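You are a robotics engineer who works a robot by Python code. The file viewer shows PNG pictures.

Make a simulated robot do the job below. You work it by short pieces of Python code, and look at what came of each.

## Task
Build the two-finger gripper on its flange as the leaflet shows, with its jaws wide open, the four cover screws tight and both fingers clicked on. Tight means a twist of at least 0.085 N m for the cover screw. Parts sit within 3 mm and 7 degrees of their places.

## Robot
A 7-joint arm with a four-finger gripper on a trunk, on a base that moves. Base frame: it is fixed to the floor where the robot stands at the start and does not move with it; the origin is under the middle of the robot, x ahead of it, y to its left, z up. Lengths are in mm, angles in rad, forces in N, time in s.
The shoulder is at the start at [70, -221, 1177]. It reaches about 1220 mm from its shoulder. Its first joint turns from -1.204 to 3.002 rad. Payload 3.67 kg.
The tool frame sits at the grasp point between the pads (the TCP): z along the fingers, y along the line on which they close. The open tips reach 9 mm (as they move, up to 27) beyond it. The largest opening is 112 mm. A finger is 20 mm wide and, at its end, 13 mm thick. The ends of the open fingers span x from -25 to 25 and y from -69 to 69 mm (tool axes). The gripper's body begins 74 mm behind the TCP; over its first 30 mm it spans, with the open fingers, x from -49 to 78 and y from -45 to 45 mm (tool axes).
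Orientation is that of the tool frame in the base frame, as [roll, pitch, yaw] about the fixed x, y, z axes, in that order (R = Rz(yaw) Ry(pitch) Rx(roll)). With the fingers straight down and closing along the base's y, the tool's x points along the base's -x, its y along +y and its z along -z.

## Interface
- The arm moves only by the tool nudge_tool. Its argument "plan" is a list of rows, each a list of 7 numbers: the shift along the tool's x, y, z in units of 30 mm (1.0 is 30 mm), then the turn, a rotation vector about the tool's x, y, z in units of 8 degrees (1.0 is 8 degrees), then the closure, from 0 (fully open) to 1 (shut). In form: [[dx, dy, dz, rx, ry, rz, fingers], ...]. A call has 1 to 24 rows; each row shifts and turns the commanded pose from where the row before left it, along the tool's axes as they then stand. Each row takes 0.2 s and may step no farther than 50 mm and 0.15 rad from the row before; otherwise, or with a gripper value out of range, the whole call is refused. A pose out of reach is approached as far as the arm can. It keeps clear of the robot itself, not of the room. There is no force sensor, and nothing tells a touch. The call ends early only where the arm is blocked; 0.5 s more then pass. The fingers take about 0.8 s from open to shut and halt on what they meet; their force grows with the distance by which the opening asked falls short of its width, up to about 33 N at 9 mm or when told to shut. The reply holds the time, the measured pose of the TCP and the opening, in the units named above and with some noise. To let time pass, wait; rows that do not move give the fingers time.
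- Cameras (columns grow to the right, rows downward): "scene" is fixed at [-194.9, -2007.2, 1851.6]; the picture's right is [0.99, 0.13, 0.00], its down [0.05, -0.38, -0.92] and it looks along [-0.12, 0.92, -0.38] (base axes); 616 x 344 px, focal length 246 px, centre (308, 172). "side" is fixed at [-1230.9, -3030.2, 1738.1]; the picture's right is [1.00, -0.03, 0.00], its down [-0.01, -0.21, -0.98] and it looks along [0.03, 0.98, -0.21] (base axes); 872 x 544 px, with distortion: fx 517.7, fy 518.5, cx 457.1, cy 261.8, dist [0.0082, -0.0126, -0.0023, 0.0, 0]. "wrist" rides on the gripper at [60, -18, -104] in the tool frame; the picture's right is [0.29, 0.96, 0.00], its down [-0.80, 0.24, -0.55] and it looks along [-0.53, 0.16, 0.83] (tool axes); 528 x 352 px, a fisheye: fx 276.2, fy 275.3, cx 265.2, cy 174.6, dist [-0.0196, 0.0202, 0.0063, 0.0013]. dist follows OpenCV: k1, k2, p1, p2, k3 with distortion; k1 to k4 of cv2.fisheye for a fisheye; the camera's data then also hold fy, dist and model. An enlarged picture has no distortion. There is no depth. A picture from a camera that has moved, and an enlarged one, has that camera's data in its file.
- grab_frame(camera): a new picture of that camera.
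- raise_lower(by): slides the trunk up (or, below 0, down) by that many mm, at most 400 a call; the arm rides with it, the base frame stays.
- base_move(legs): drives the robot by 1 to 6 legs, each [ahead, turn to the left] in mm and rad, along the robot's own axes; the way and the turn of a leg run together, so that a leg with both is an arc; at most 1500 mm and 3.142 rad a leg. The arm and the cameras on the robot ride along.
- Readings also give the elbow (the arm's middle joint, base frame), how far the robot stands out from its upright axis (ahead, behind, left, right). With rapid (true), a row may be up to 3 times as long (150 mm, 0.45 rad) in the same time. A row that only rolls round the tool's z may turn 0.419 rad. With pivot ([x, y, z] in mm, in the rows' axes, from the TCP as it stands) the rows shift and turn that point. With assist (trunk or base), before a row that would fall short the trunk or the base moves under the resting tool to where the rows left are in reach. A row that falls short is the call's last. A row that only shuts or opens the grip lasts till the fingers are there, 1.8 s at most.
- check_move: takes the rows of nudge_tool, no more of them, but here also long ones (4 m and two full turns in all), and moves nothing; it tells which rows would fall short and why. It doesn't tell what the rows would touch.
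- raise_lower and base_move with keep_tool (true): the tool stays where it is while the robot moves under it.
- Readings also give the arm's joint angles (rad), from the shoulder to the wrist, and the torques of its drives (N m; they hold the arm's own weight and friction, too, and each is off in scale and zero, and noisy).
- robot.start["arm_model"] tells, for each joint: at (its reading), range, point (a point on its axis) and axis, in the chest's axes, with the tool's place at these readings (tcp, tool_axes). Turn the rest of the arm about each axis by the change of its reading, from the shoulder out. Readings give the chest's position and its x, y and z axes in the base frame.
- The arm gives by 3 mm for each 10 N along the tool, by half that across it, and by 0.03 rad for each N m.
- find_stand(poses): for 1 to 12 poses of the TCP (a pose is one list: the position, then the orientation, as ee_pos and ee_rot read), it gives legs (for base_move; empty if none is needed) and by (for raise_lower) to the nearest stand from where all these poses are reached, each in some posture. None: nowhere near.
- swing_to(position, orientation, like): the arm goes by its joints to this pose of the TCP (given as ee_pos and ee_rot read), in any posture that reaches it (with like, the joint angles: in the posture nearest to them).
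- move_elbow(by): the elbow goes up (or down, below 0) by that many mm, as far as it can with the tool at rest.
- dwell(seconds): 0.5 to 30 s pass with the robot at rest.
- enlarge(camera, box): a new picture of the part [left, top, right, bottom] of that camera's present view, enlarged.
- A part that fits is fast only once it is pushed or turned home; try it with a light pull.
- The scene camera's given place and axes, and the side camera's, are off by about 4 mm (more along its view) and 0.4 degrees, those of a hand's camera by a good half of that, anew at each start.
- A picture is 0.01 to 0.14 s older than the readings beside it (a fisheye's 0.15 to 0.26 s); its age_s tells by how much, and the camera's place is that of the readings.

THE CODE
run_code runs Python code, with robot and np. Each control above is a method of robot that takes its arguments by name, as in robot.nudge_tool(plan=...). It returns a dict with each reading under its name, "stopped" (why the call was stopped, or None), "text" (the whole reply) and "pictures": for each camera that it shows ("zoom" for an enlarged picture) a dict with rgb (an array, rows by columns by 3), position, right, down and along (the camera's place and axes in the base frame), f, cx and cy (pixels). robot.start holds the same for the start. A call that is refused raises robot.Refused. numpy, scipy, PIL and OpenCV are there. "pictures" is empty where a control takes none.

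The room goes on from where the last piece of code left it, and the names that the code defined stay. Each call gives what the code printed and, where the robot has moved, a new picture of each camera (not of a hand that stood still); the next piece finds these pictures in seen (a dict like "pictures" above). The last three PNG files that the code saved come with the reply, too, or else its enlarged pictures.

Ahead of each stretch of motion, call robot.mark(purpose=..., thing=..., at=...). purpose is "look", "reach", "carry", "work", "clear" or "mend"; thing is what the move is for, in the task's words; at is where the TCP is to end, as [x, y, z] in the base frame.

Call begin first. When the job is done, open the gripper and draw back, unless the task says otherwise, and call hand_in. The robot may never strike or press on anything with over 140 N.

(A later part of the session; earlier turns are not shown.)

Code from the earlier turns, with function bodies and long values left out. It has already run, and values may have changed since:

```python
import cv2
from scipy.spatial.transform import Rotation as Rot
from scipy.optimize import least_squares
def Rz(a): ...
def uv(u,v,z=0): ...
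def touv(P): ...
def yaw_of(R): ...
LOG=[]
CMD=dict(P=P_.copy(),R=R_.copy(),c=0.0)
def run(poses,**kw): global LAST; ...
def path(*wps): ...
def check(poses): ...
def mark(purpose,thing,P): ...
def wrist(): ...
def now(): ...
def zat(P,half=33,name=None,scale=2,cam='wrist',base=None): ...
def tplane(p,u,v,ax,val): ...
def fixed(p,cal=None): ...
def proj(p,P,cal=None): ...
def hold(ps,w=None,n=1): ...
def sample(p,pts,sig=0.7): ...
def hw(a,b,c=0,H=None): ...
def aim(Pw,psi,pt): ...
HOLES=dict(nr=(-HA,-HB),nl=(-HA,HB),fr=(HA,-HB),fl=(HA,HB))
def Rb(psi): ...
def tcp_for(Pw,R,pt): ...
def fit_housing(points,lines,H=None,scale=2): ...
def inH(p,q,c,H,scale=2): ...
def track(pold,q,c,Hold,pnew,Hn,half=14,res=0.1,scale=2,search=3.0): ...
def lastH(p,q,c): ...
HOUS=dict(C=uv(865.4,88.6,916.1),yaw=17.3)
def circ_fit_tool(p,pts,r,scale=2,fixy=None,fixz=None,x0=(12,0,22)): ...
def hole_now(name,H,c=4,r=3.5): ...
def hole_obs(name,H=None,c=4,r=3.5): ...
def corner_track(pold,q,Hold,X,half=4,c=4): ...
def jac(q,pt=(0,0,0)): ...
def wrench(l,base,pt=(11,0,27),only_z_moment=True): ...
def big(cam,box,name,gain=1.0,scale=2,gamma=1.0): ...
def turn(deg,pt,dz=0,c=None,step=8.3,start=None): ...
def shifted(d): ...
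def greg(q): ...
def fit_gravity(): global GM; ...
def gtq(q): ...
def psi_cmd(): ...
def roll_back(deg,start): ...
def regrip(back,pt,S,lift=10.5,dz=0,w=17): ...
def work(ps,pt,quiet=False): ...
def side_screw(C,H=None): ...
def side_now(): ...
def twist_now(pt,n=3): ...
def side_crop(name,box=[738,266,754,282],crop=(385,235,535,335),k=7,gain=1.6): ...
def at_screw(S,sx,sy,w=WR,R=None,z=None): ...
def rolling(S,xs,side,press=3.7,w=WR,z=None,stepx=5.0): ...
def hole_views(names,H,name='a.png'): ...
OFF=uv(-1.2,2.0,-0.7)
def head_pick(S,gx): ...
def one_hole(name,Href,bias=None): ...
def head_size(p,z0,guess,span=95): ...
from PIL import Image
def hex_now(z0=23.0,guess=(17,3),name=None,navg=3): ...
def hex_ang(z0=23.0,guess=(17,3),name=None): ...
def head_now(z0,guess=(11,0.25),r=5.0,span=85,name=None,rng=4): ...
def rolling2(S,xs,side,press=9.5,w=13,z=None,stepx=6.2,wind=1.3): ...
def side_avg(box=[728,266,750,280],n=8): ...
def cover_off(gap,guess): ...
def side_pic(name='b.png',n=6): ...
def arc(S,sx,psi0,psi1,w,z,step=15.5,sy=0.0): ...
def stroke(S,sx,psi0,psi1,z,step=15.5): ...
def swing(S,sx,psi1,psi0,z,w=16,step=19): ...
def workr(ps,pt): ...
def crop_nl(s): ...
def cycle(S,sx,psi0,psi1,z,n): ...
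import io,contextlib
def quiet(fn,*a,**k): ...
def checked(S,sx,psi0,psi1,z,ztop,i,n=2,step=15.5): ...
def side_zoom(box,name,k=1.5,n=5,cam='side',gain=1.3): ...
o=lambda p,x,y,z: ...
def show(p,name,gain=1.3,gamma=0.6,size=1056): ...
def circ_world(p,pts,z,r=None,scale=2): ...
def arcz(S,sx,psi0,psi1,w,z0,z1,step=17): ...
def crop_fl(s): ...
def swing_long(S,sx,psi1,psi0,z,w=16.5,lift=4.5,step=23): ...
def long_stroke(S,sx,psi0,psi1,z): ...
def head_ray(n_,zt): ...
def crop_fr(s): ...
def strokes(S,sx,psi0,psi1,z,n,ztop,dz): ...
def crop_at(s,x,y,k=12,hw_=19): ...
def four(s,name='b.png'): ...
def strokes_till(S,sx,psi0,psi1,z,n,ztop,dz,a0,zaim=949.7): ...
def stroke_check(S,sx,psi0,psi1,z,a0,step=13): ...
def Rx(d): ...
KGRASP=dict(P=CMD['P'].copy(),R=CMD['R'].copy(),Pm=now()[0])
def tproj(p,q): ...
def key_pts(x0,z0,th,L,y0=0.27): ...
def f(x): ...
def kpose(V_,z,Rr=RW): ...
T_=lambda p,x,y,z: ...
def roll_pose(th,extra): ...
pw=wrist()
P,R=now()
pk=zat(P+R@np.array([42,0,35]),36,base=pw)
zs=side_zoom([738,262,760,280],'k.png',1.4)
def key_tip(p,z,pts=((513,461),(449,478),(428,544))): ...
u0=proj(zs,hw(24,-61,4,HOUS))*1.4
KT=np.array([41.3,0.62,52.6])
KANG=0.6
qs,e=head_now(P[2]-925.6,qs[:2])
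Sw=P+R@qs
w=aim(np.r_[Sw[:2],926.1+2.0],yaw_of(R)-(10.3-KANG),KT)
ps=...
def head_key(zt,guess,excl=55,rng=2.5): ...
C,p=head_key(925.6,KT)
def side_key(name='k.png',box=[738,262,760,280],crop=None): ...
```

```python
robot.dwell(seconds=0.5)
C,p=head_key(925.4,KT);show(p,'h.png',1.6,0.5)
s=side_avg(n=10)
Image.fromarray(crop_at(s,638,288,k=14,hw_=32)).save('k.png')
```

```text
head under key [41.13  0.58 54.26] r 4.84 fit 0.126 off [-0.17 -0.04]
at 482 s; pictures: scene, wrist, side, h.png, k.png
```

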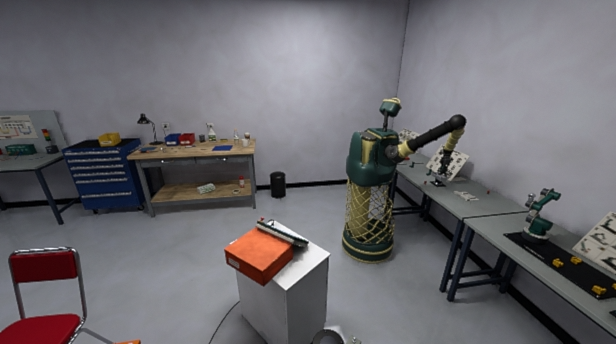

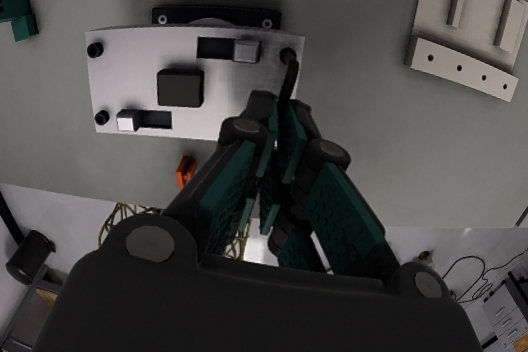

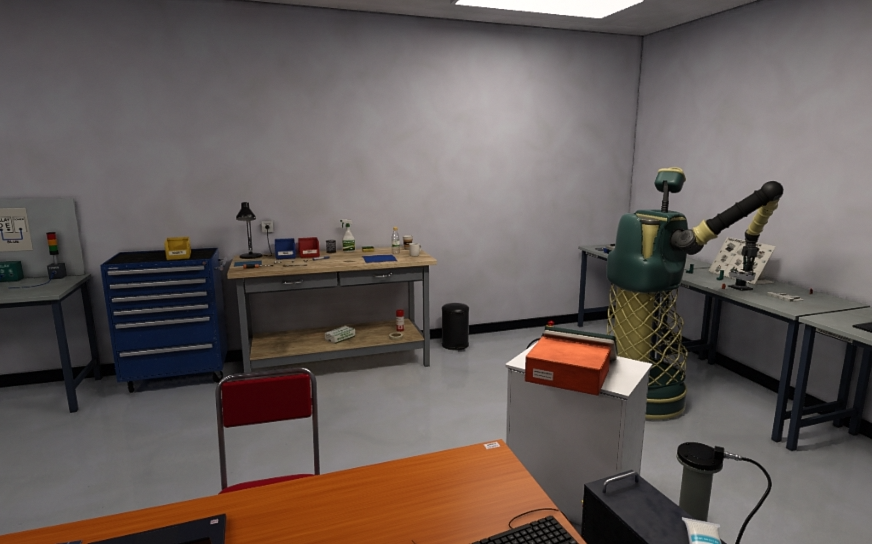

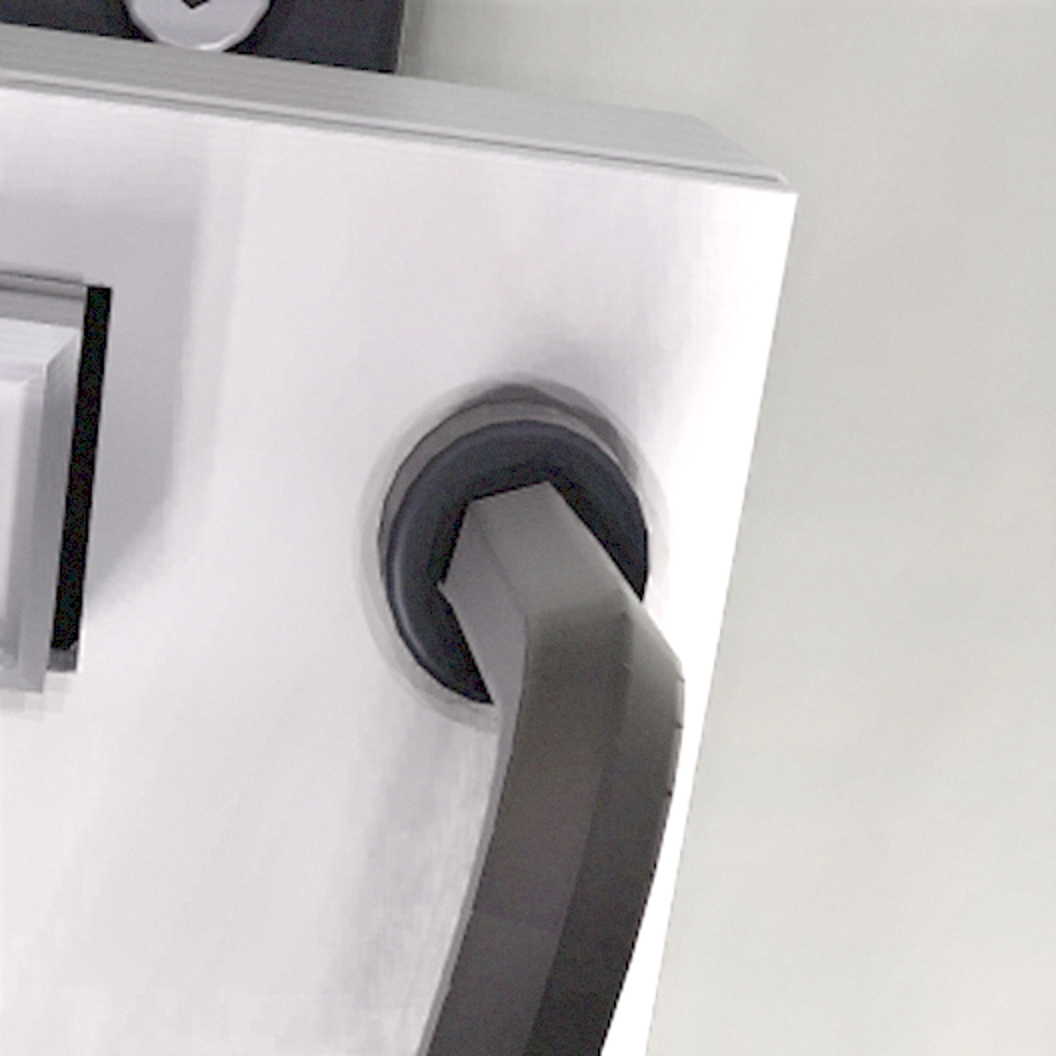

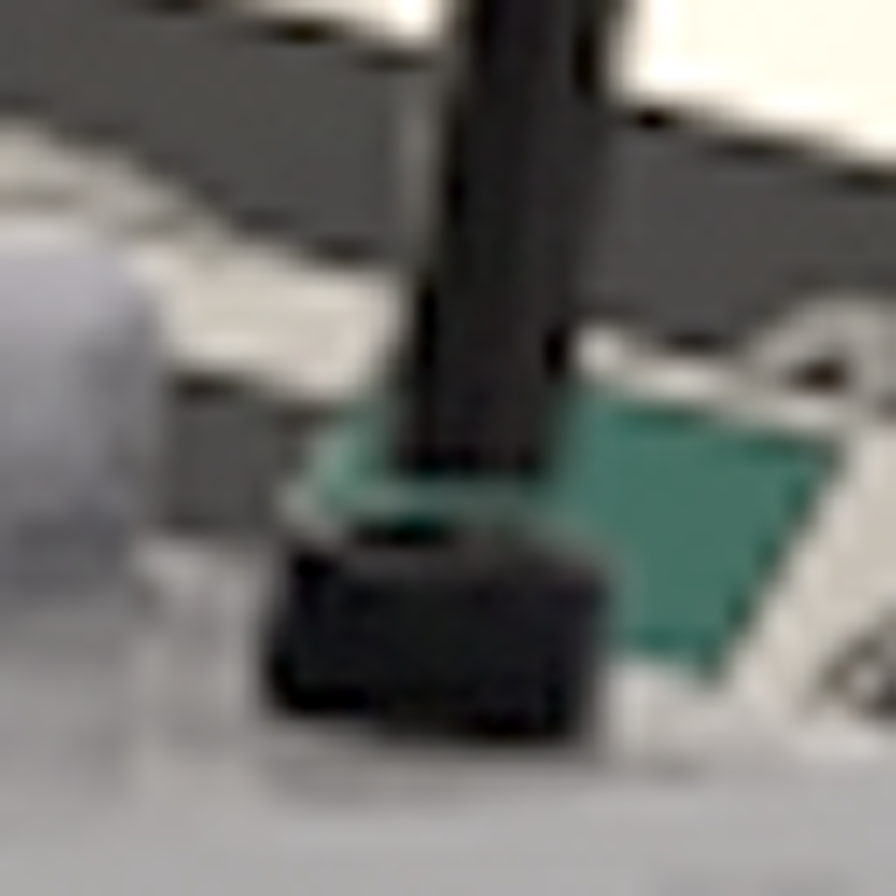

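```python
def wr_now(pt,n=2,base=None):
    out=[]
    for i in range(n):
        r=robot.dwell(seconds=0.5);l=dict(q=np.array(r['joint angles']),tq=np.array(r['joint torques']))
        F,M,_=wrench(l,gtq(l['q']),pt);out.append(np.r_[F,M])
    m=np.mean(out,0)
    if base is not None: m=m-base
    print('   F',m[:3].round(1),'twist %.3f'%m[3]);return m
def go(ps,pt,base,**kw):
    with contextlib.redirect_stdout(io.StringIO()): run(ps,**kw)
    l=LOG[-1];l['free']=False;F,M,_=wrench(l,gtq(l['q']),pt);m=np.r_[F,M]-base
    print('t',l['t'],'z %.1f'%l['P'][2],'psi %.1f'%(yaw_of(l['R'])-18),'w',l['w'],'F',m[:3].round(1),'twist %.3f'%m[3]);return m
B0=wr_now(KT,2)
d=CMD['R']@np.array([-0.55,0.05,0])
mark('work','fourth cover screw, with the hex key',CMD['P']+[0,0,-5])
m=go(hold([shifted(d+[0,0,-0.6]),shifted(d+[0,0,-2.2]),shifted(d+[0,0,-3.6]),shifted(d+[0,0,-4.8])],n=2),KT,B0)
s=side_avg(n=6);Image.fromarray(crop_at(s,638,270,k=9,hw_=50)).save('k.png')
C,p=head_key(925.4,KT);show(p,'h.png',1.6,0.5)
```

```text
F [-0.  -0.   2.8] twist 0.024
t 484.2 z 975.1 psi -190.5 w 4.6 F [ 0.2  0.4 -0.1] twist 0.040
head under key [41.41  0.51 49.68] r 4.83 fit 0.123 off [ 0.11 -0.11]
at 484 s; pictures: scene, wrist, side, k.png, h.png
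```

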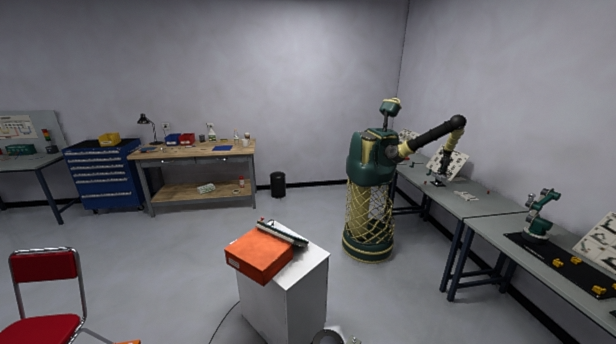

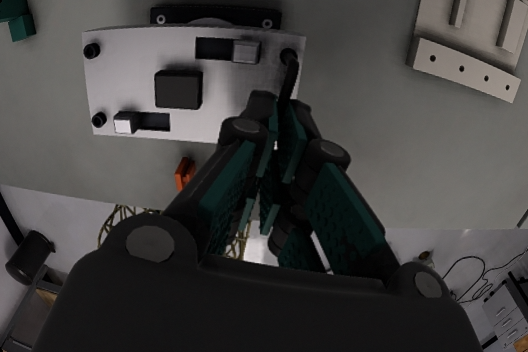

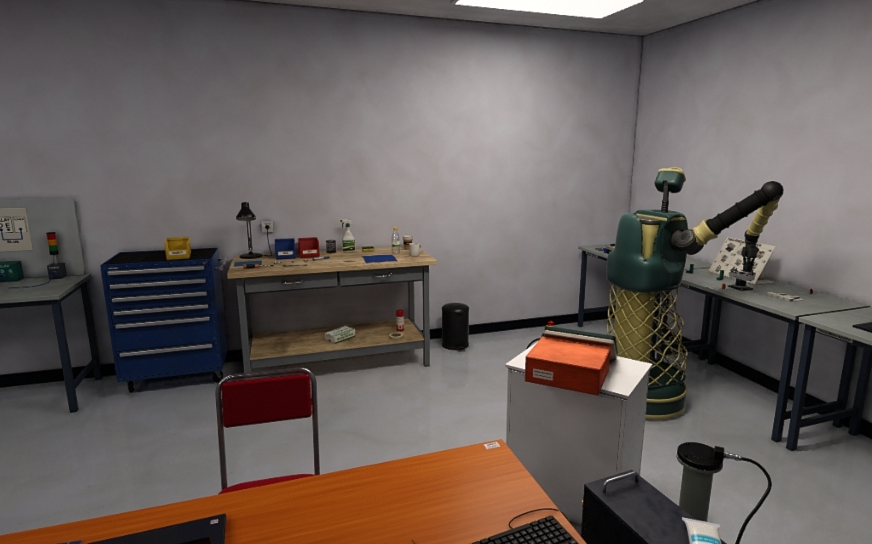

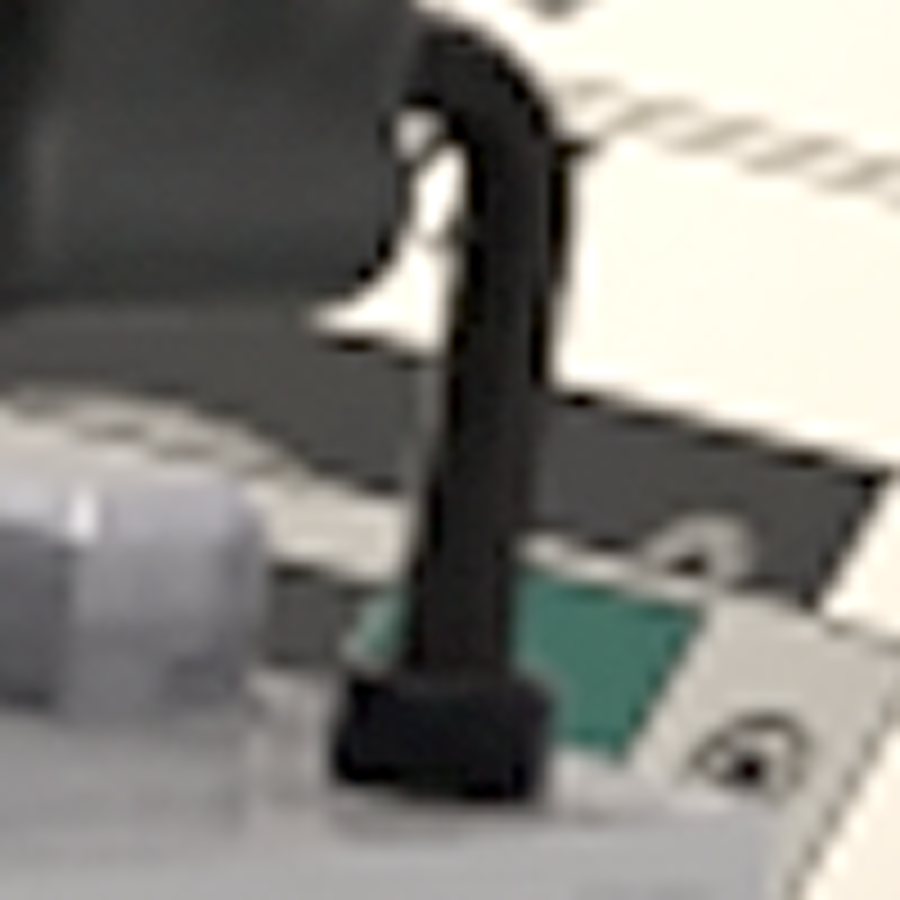

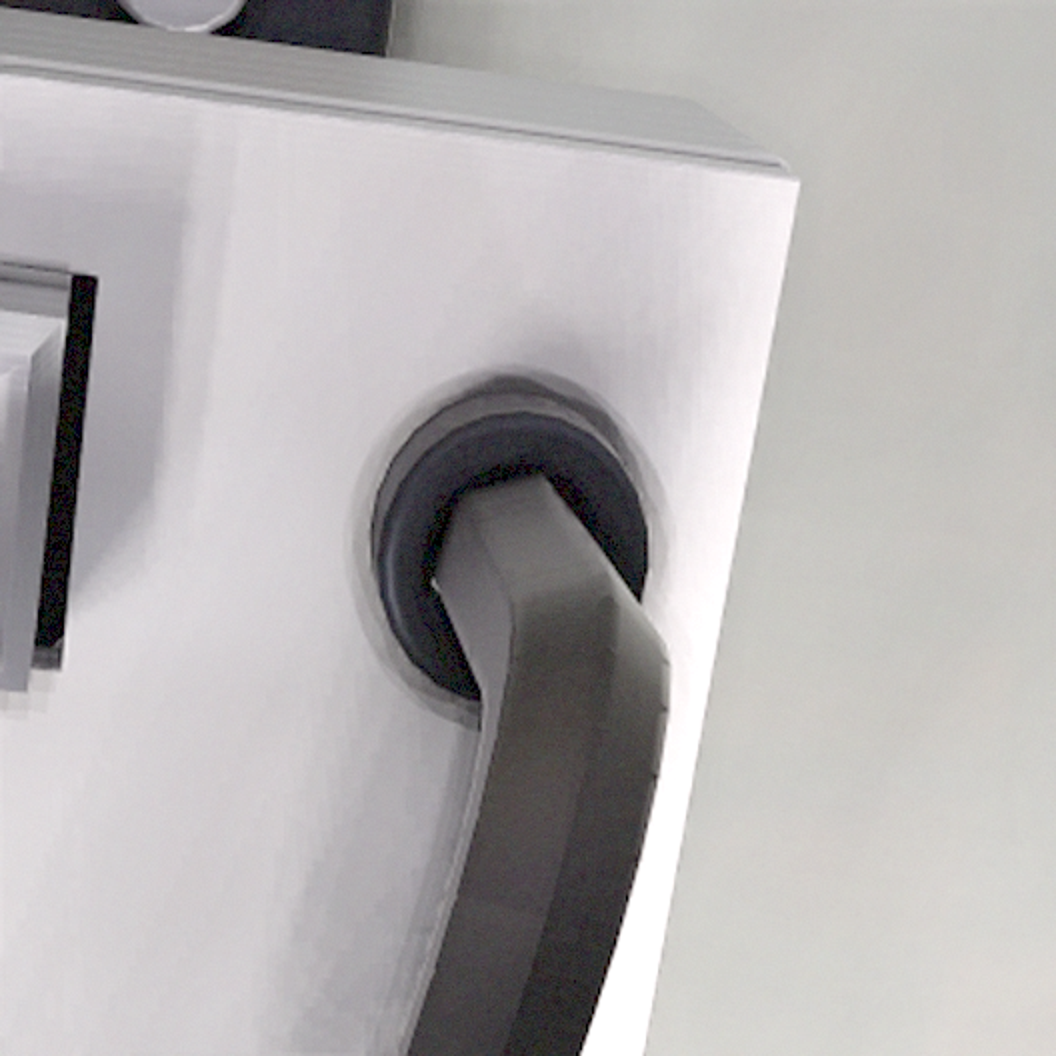

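```python
KPV=np.array([41.3,0.55,51.0])
m=go(hold([shifted(np.array([0,0,-1.0]))]),KT,B0)
tot=0
for dg in (3,2,2,2,2,2):
    m=go(hold(turn(dg,KPV)),KT,B0);tot+=dg
    if m[3]>0.17 or np.hypot(m[0],m[1])>5: break
print(tot);m=wr_now(KT,2,B0)
C,p=head_key(925.4,KT);show(p,'h.png',1.6,0.5)
```

```text
t 484.7 z 975.0 psi -190.6 w 4.6 F [ 1.   1.4 -0.8] twist -0.054
t 485.3 z 975.0 psi -193.4 w 4.6 F [ 0.7  0.3 -1.1] twist 0.016
t 485.8 z 975.2 psi -195.7 w 4.6 F [ 0.3  0.7 -0.1] twist -0.046
t 486.3 z 975.7 psi -197.3 w 4.6 F [ 0.6  2.1 -0.5] twist 0.076
t 486.9 z 972.7 psi 160.9 w 4.6 F [-1.9  1.9  2.4] twist 0.143
t 487.6 z 973.7 psi 158.7 w 4.6 F [-2.2  1.8 -0.5] twist 0.138
t 488.3 z 974.1 psi 156.6 w 4.6 F [-2.   1.1  0.4] twist 0.043
13
   F [-2.5  0.8  0.2] twist 0.092
head under key [41.94  0.58 48.72] r 4.73 fit 0.125 off [ 0.64 -0.04]
at 489 s; pictures: scene, wrist, side, h.png
```

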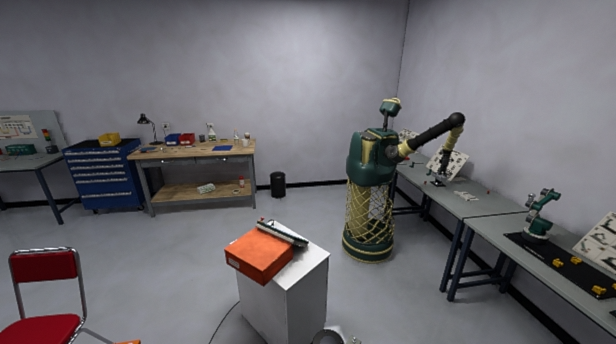

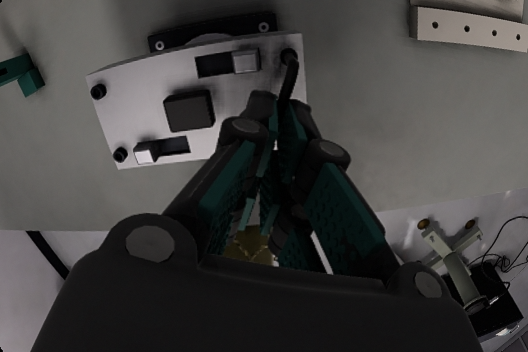

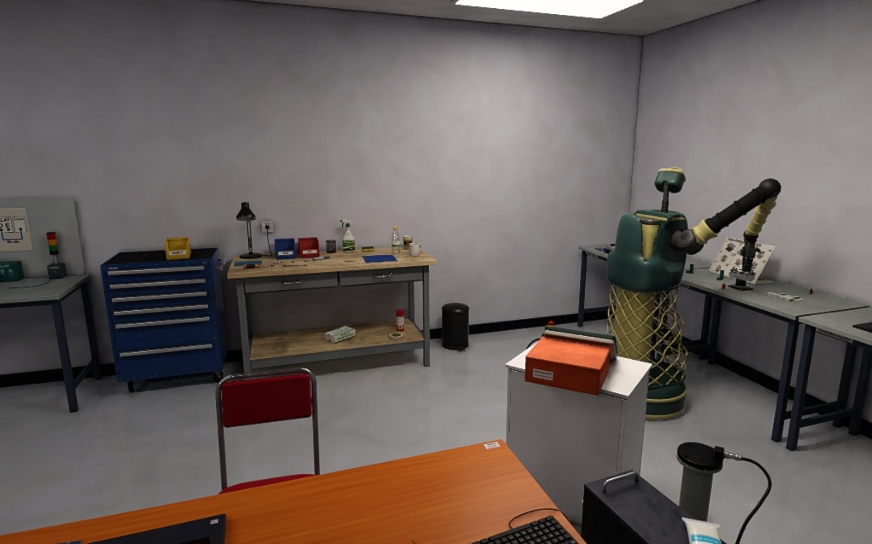

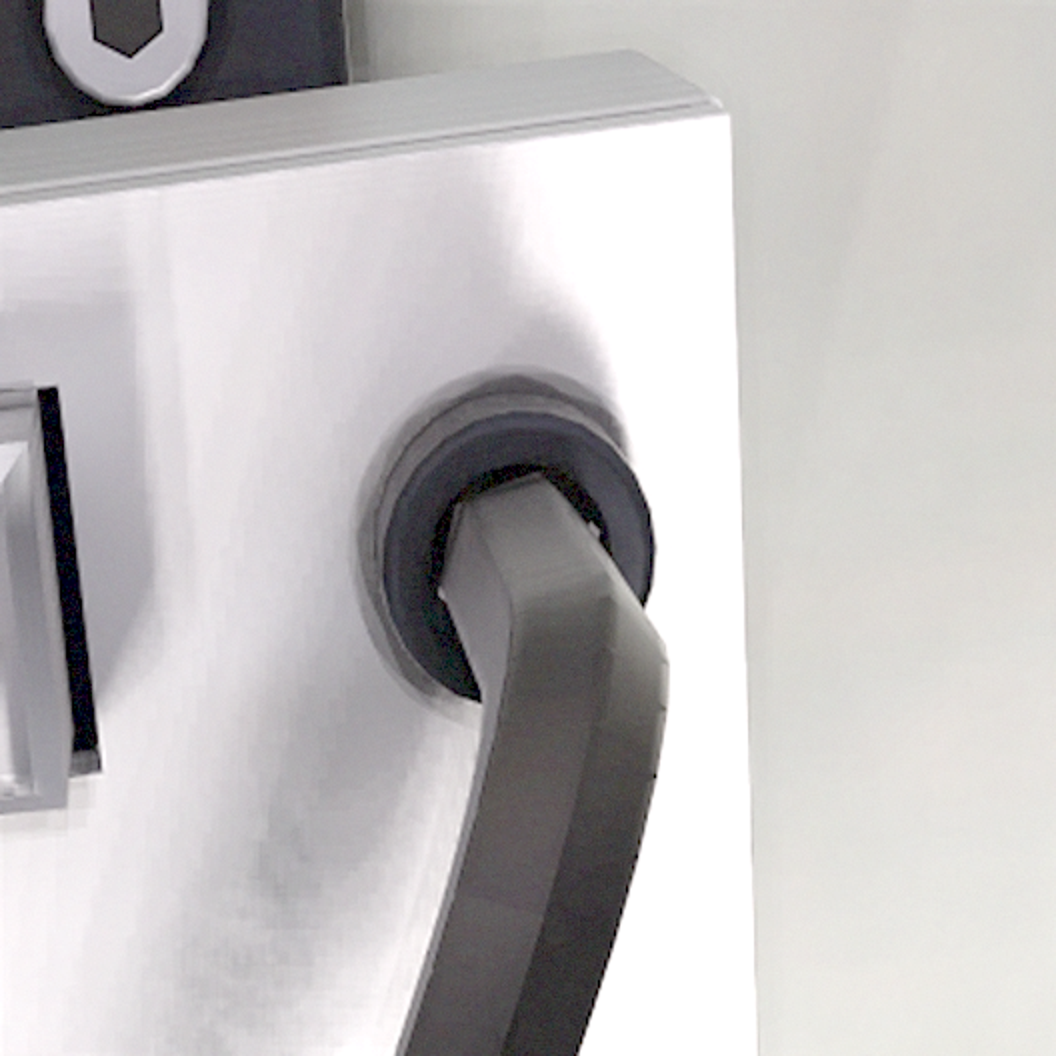

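```python
def ease(m,k=0.2): return shifted(-uv(m[0],m[1],0)*k*(np.hypot(m[0],m[1])>1.5))
def tighten(B,steps,lim=0.17,m=None):
    tot=0;m=np.zeros(4) if m is None else m;log=[]
    for dg in steps:
        m=go(hold(turn(dg,KPV,start=ease(m))),KT,B);tot+=dg;log.append((tot,m[3]))
        if m[3]>lim or np.hypot(m[0],m[1])>6:
            m2=wr_now(KT,2,B);m=(m+2*m2)/3
            if m[3]>lim or np.hypot(m[0],m[1])>6: break
    print('turned',tot,'twist %.3f'%m[3]);return m
m=tighten(B0,[5,6,6,6,6,6],m=m)
C,p=head_key(925.4,KT);show(p,'h.png',1.6,0.5)
```

```text
t 489.9 z 973.6 psi 151.8 w 4.6 F [-1.8  1.4 -0.7] twist 0.072
t 490.5 z 974.2 psi 145.6 w 4.6 F [-0.5  0.1  0. ] twist 0.185
   F [-0.3 -0.7  0.8] twist 0.076
t 492.1 z 973.6 psi 139.7 w 4.6 F [ 0.2 -1.7  1. ] twist 0.184
   F [ 0.6 -1.1 -0.1] twist 0.141
t 493.7 z 974.0 psi 133.5 w 4.6 F [ 1.8 -0.   1.1] twist 0.187
   F [ 1.6 -1.   1.3] twist 0.122
t 495.2 z 973.6 psi 128.0 w 4.6 F [1.3 0.2 1.4] twist 0.134
t 495.8 z 974.1 psi 121.8 w 4.6 F [-0.1 -1.7  2.9] twist 0.182
   F [-0.1 -1.5  3.3] twist 0.177
turned 35 twist 0.179
head under key [41.56 -0.42 47.37] r 5.08 fit 0.132 off [ 0.26 -1.04]
at 497 s; pictures: scene, wrist, side, h.png
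```

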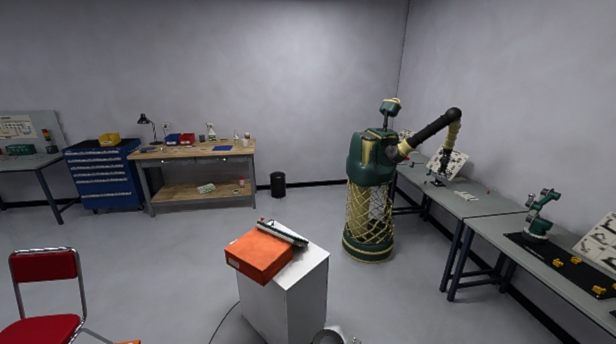

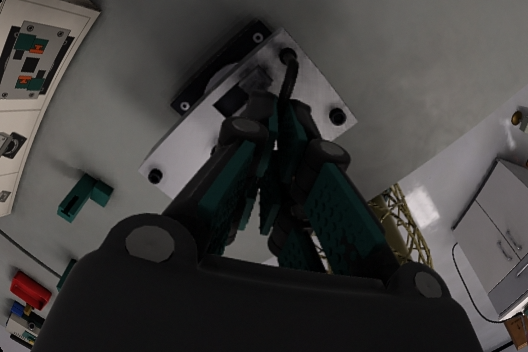

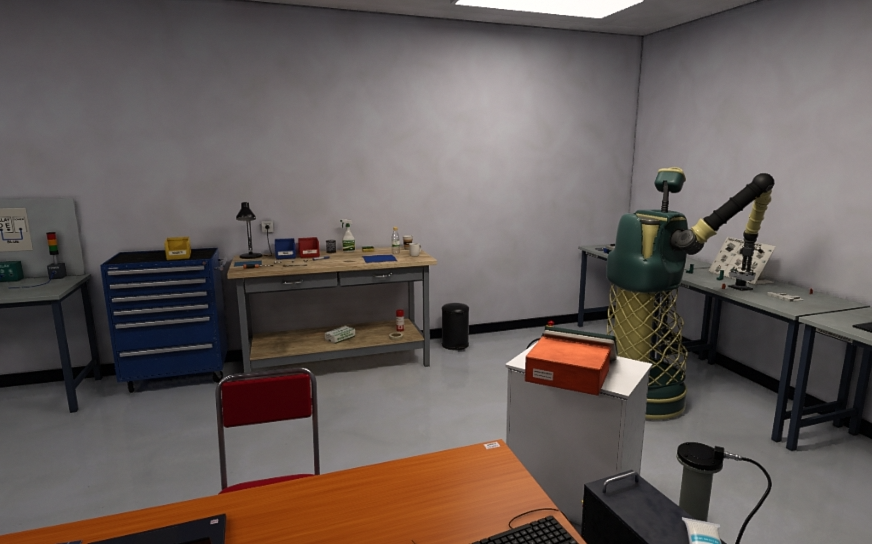

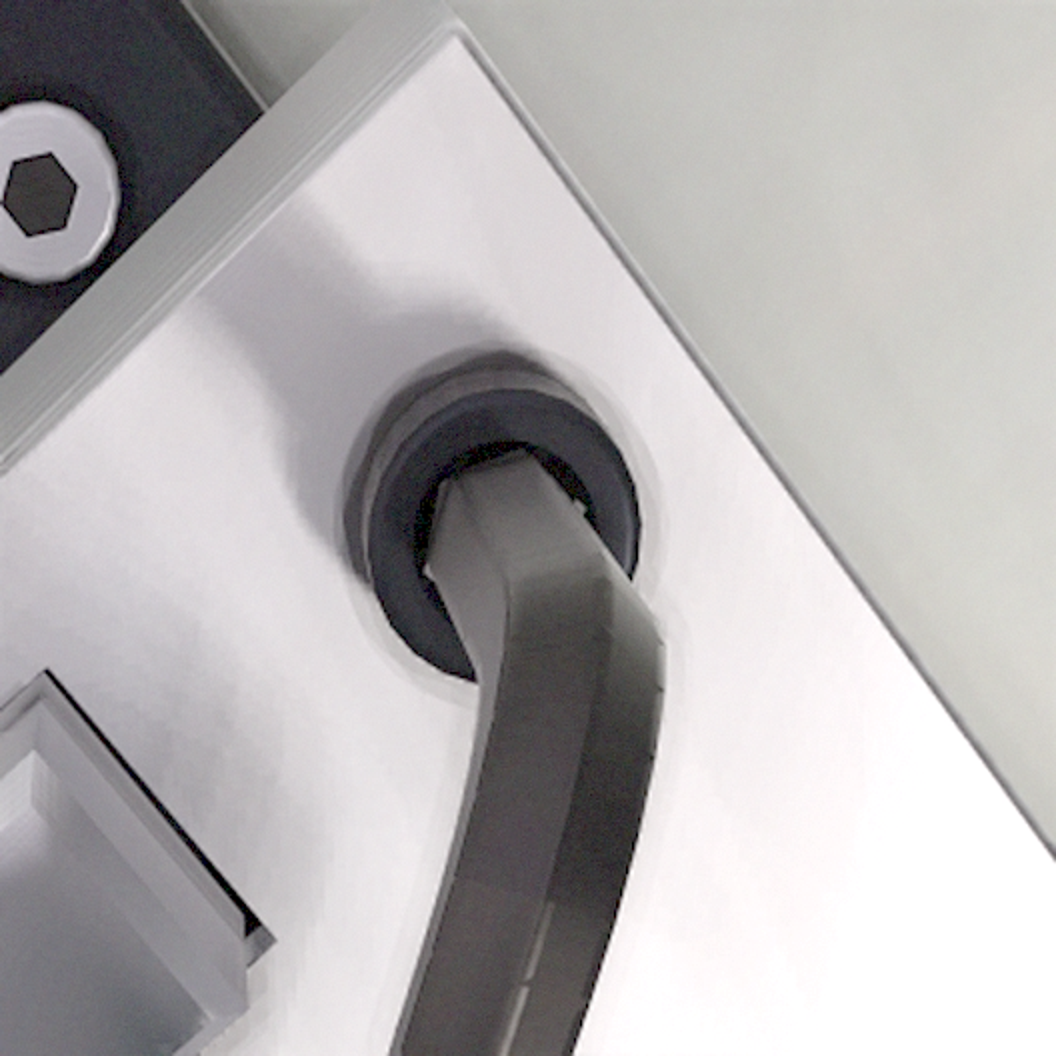

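```python
Bt=m+B0
ps=turn(-3,KPV,start=ease(m,0.3));P_,R_,c_=ps[-1]
ps+=[(P_+[0,0,2.5],R_,c_),(P_+[0,0,6],R_,c_),(P_+[0,0,12],R_,c_)]
mark('carry','hex key, to the first cover screw',hw(15,-50,62,HOUS))
go(hold(ps,n=2),KT,B0);B1=wr_now(KT,2);print('twist against this baseline %.3f'%(Bt-B1)[3])
pw=wrist();P,R=now()
pk=zat(P+R@np.array([41,0,45]),24,base=pw);show(pk,'h.png',1.6,0.5)
qs=R.T@(hw(-24,-61,9.5,HOUS)-P);a_nr=hex_ang(z0=P[2]-926.1,guess=qs[:2],name='h0.png');q_nr,e=head_now(P[2]-926.1,qs[:2]);S_nr=P+R@q_nr
```

```text
t 498.0 z 986.6 psi 124.1 w 4.6 F [-0.4  0.4  1.9] twist -0.009
   F [0.1 0.3 4.3] twist 0.117
twist against this baseline 0.086
head (tool) [14.19 38.98 61.58] fit 0.18
hex tool 35.2  world(cw) 12.6  strength 0.018
head (tool) [14.13 39.   61.58] fit 0.182
at 499 s; pictures: scene, wrist, side, h.png, h0.png
```

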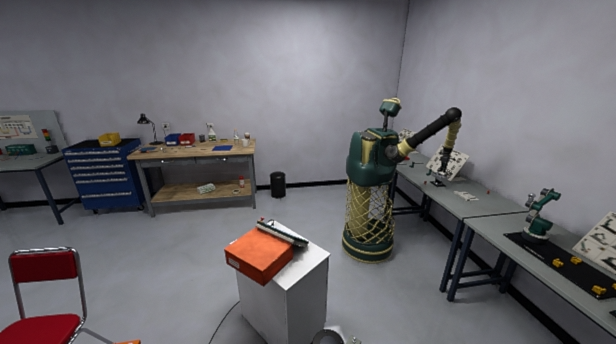

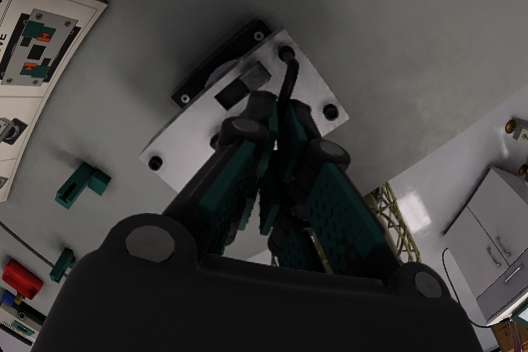

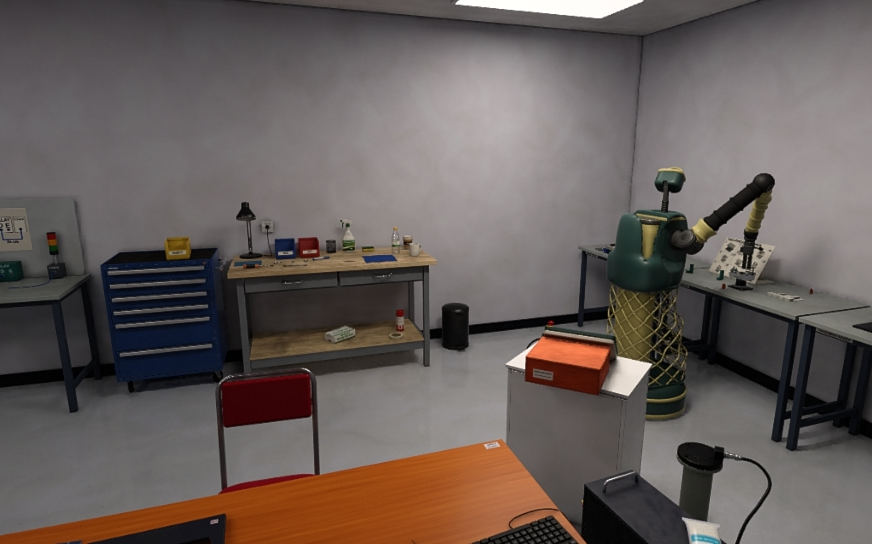

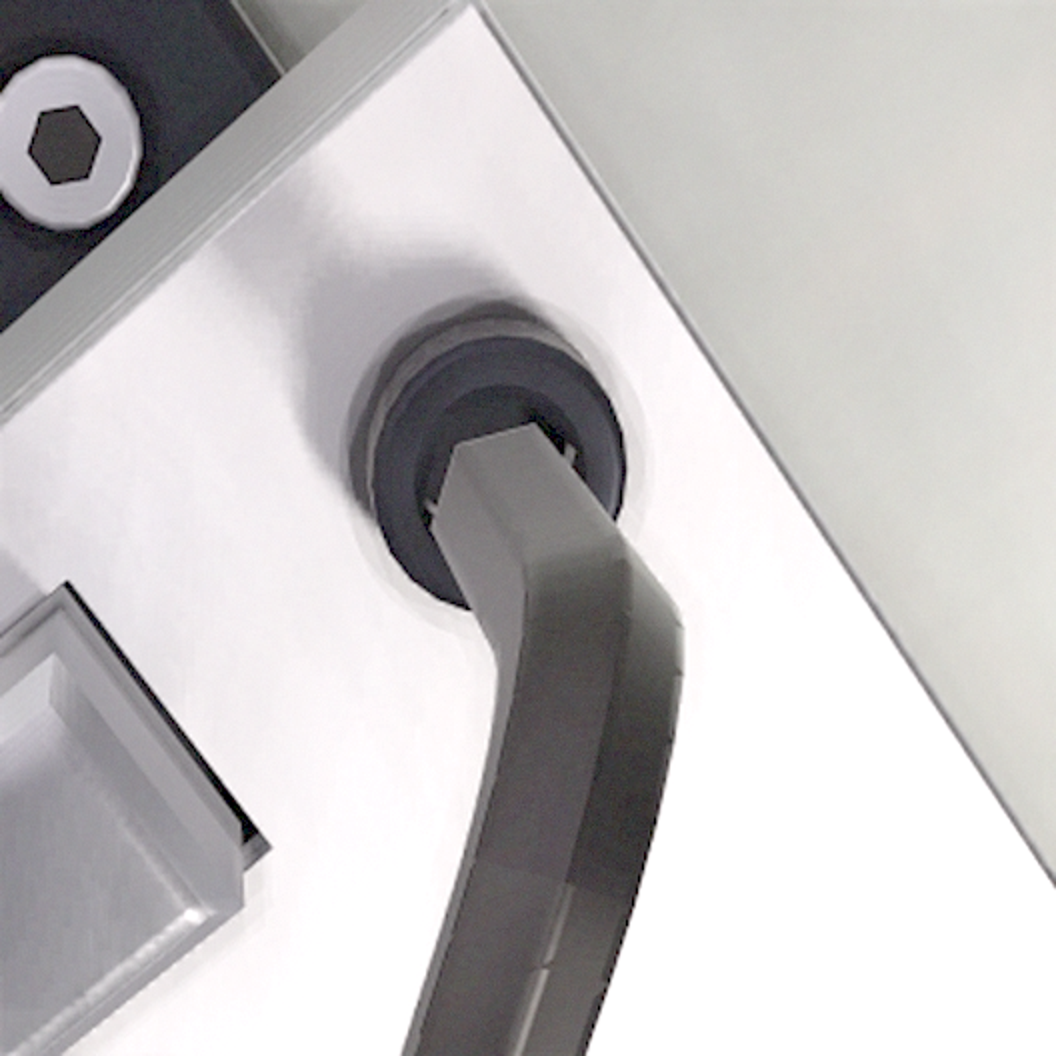

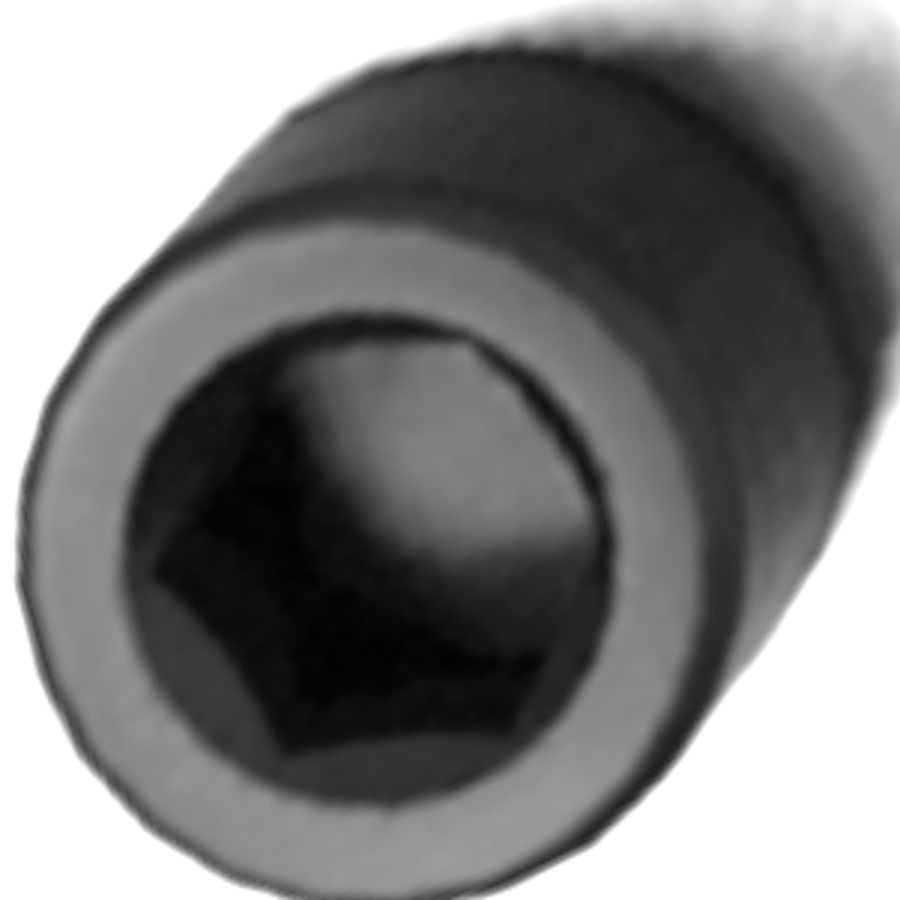

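```python
P,R=now();print(touv(P),yaw_of(R)-18,touv(CMD['P']),yaw_of(CMD['R'])-18,CMD['c'],LOG[-1]['q'])
print(HOUS,HOLES,KT,KPV,KANG,OFF,KGRASP)
for k,v in HOLES.items(): print(k,touv(hw(v[0],v[1],10,HOUS)))
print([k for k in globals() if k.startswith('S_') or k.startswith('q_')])
for k in [k for k in globals() if k.startswith('S_')]: print(k,touv(globals()[k]))
show(pk,'a.png');show(wrist(),'b.png')
key_tip(pk,52.6,pts=((533,421),(458,445),(433,520)))
```

```text
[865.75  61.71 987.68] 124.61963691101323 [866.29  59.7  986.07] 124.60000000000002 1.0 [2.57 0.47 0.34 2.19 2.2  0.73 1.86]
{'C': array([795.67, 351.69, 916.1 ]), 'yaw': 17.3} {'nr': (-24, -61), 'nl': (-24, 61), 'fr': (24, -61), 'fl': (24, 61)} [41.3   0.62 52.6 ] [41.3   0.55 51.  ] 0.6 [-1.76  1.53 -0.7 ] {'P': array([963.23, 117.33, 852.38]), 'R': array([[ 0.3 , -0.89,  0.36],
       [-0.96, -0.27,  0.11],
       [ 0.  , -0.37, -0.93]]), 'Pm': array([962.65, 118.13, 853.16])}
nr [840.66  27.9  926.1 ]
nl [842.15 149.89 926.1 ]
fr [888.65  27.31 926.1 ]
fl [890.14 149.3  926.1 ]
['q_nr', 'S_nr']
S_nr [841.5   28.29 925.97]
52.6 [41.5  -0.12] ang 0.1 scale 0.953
at 499 s; pictures: a.png, b.png
```

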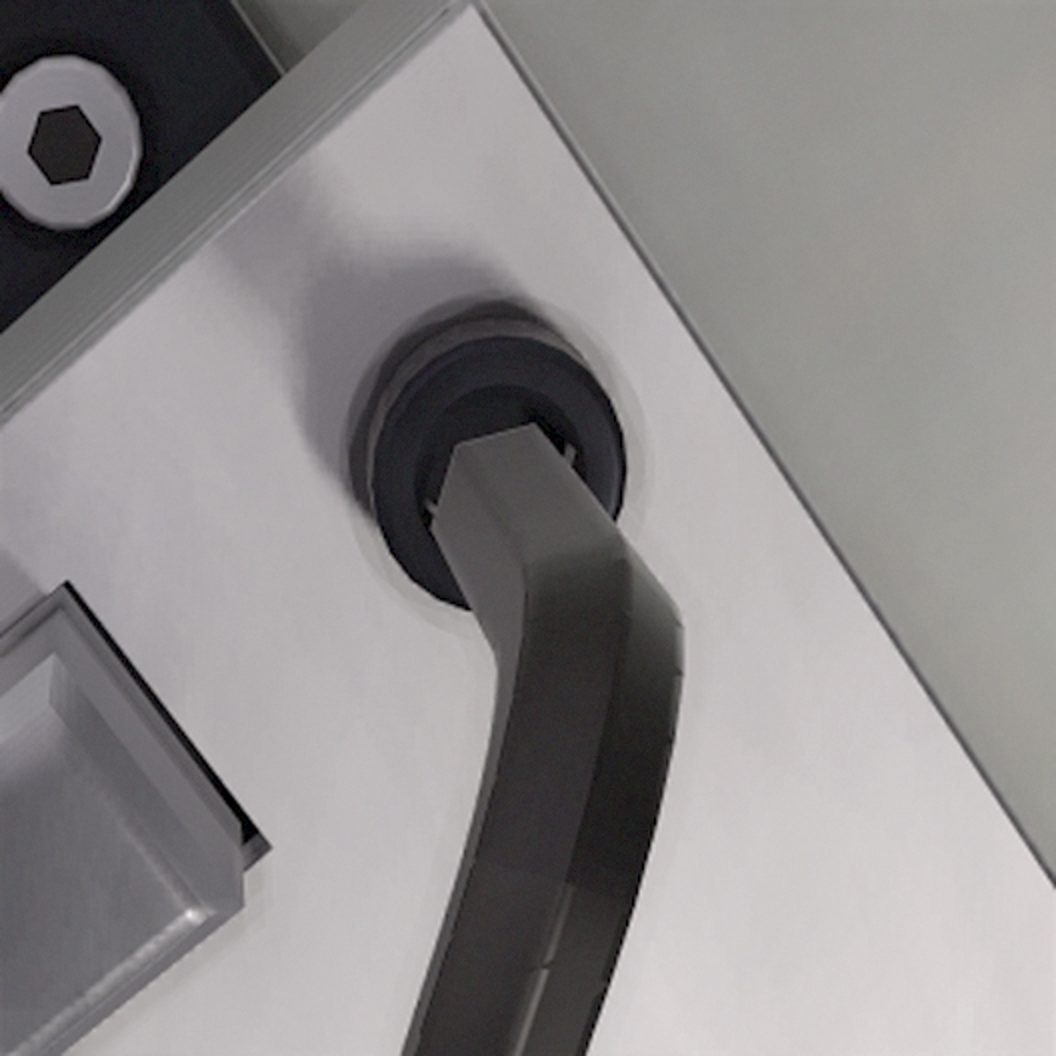

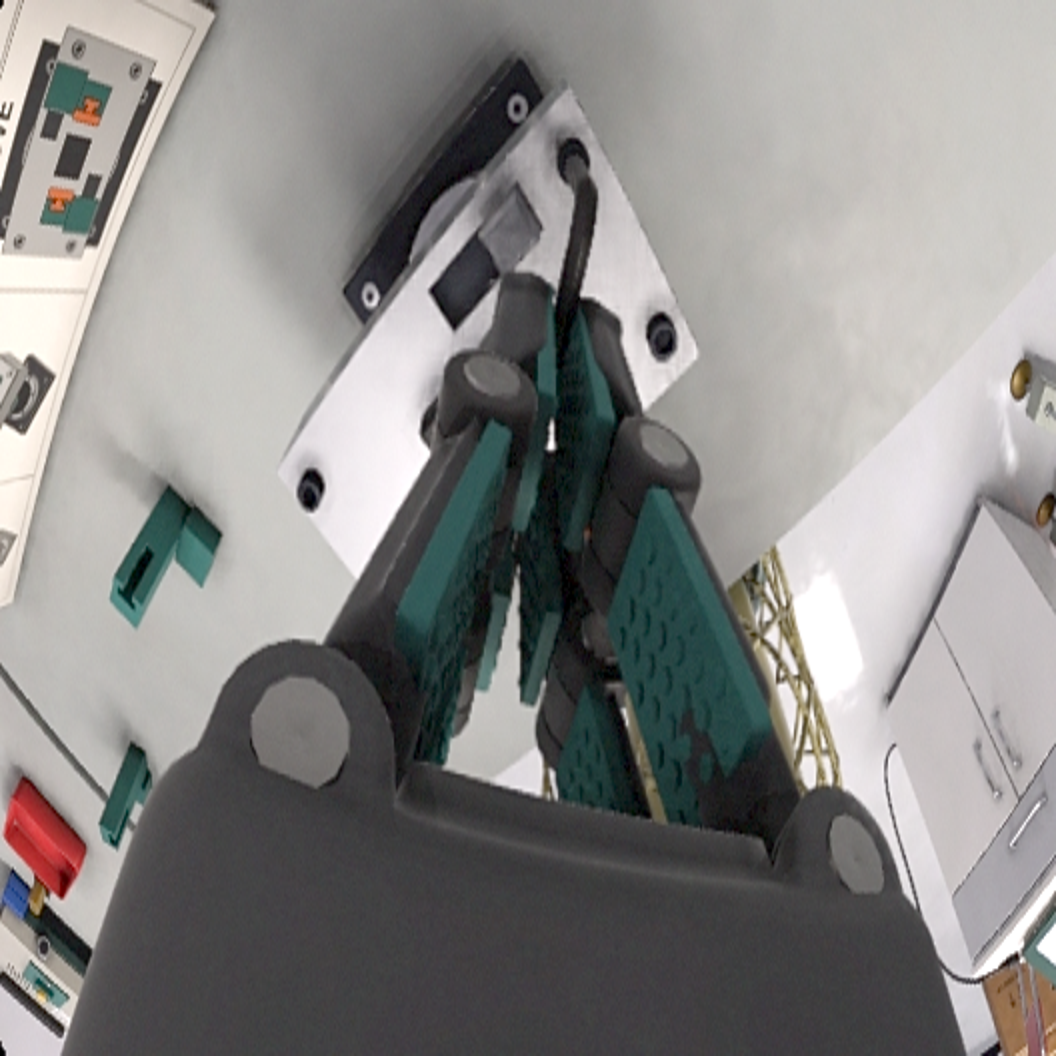

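```python
KT=np.array([41.4,-0.05,52.6]);KPV=np.array([41.4,-0.05,51.])
def key_over(name,psi,zt=926.3,rel_=(52,-2,64),lift=8):
    S=hw(*HOLES[name],0);S[2]=zt
    Rn=Rb(psi);Pn=tcp_for(S,Rn,rel_)-OFF
    cur=(yaw_of(CMD['R'])-18);cur=cur-360 if cur>60 else cur
    mark('carry','hex key to the next cover screw',Pn)
    P0,R0=CMD['P'],CMD['R'];n=int(np.ceil(max(abs(psi-cur)/20,np.linalg.norm(Pn-P0)/40)))+1
    w=np.ones(n);w[0]=w[-1]=0.5;s=np.cumsum(w)/w.sum()
    ps=[(P0+[0,0,lift*0.7],R0,1.0)]
    for t in s:
        P=P0+(Pn-P0)*t;P[2]=max(P0[2]+lift,Pn[2]+4) if t<0.999 else Pn[2]
        ps.append((P,Rz((psi-cur)*t)@R0 if t<0.999 else Rn,1.0))
    return ps
ps=hold(key_over('nl',-62.4),n=2)
for P,R,c in ps: print(touv(P),round(yaw_of(R)-18,1),touv(P+R@KT))
check(ps)
print(Rot.from_matrix(CMD['R']@Rb(124.6).T).as_rotvec())
```

```text
[866.29  59.7  991.67] 124.6 [889.84  25.65 939.07]
[866.45  62.09 995.  ] 134.2 [895.36  32.45 942.4 ]
[866.78  66.87 995.  ] 153.4 [903.83  48.4  942.4 ]
[867.1   71.65 995.  ] -187.3 [908.17  66.41 942.4 ]
[867.43  76.44 995.  ] -168.1 [907.93  85.01 942.4 ]
[867.75  81.22 995.  ] -148.9 [903.17 102.64 942.4 ]
[868.07  86.   995.  ] -129.7 [894.47 117.89 942.4 ]
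[868.4   90.78 995.  ] -110.5 [882.82 129.59 942.4 ]
[868.72  95.56 995.  ] -91.2 [869.57 136.95 942.4 ]
[869.05 100.34 995.  ] -72.0 [856.22 139.7  942.4 ]
[869.21 102.73 991.  ] -62.4 [849.99 139.4  938.4 ]
[869.21 102.73 991.  ] -62.4 [849.99 139.4  938.4 ]
[869.21 102.73 991.  ] -62.4 [849.99 139.4  938.4 ]
every row is in reach
[0. 0. 0.]
at 499 s; pictures: scene, wrist, side
```

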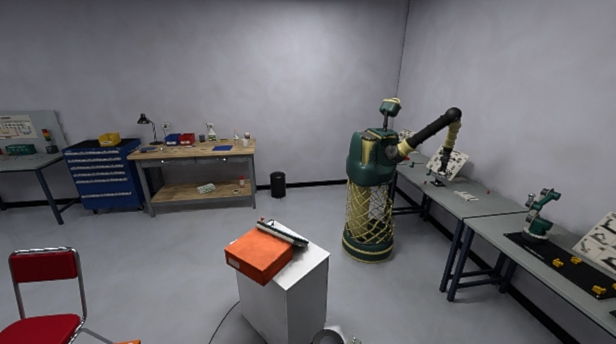

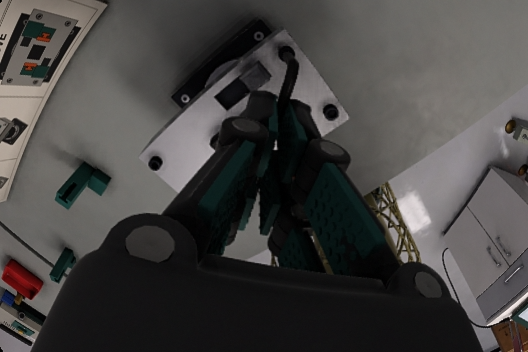

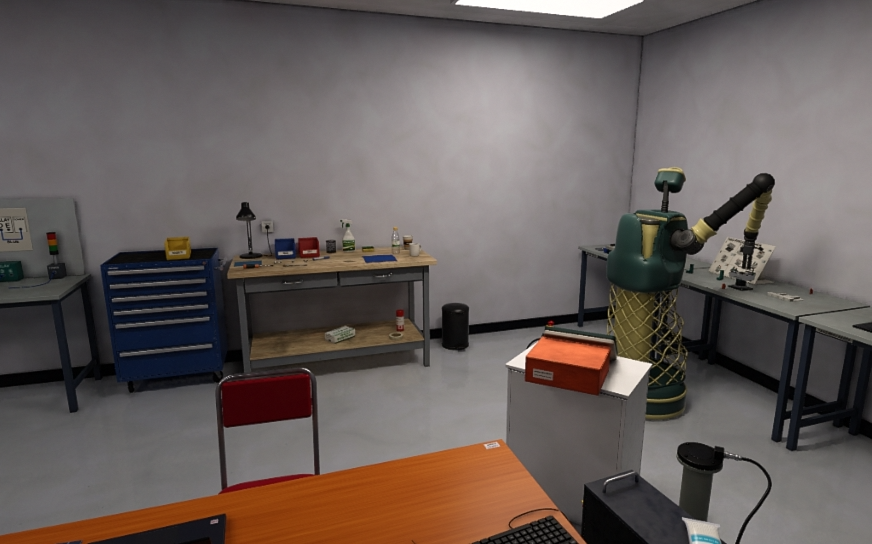

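```python
quiet(run,ps,rapid=True)
robot.dwell(seconds=0.5)
P,R=now();z0=P[2]-926.3
q,e=head_now(z0,guess=(52,-2),span=100)
S=P+R@q;print(touv(S))
ha=hex_ang(z0,guess=q[:2],name='b.png')
pk=zat(P+R@np.array([47,0,58]),28);show(pk,'a.png')
```

```text
t 501.7 cam-tcp [865.87 105.75 991.3 ] yaw -44.39 err [-3.34  3.01  0.3 ] rot err(deg) [-0.09 -0.17  0.01] ee-cam [ 0.86 -0.22  1.3 ] w 4.6 stopped None
head (tool) [51.01 -1.8  65.09] fit 0.095
[840.93 149.98 926.17]
head (tool) [50.99 -1.79 65.09] fit 0.073
hex tool 58.0  world(cw) 42.6  strength 0.026
at 502 s; pictures: scene, wrist, side, b.png, a.png
```

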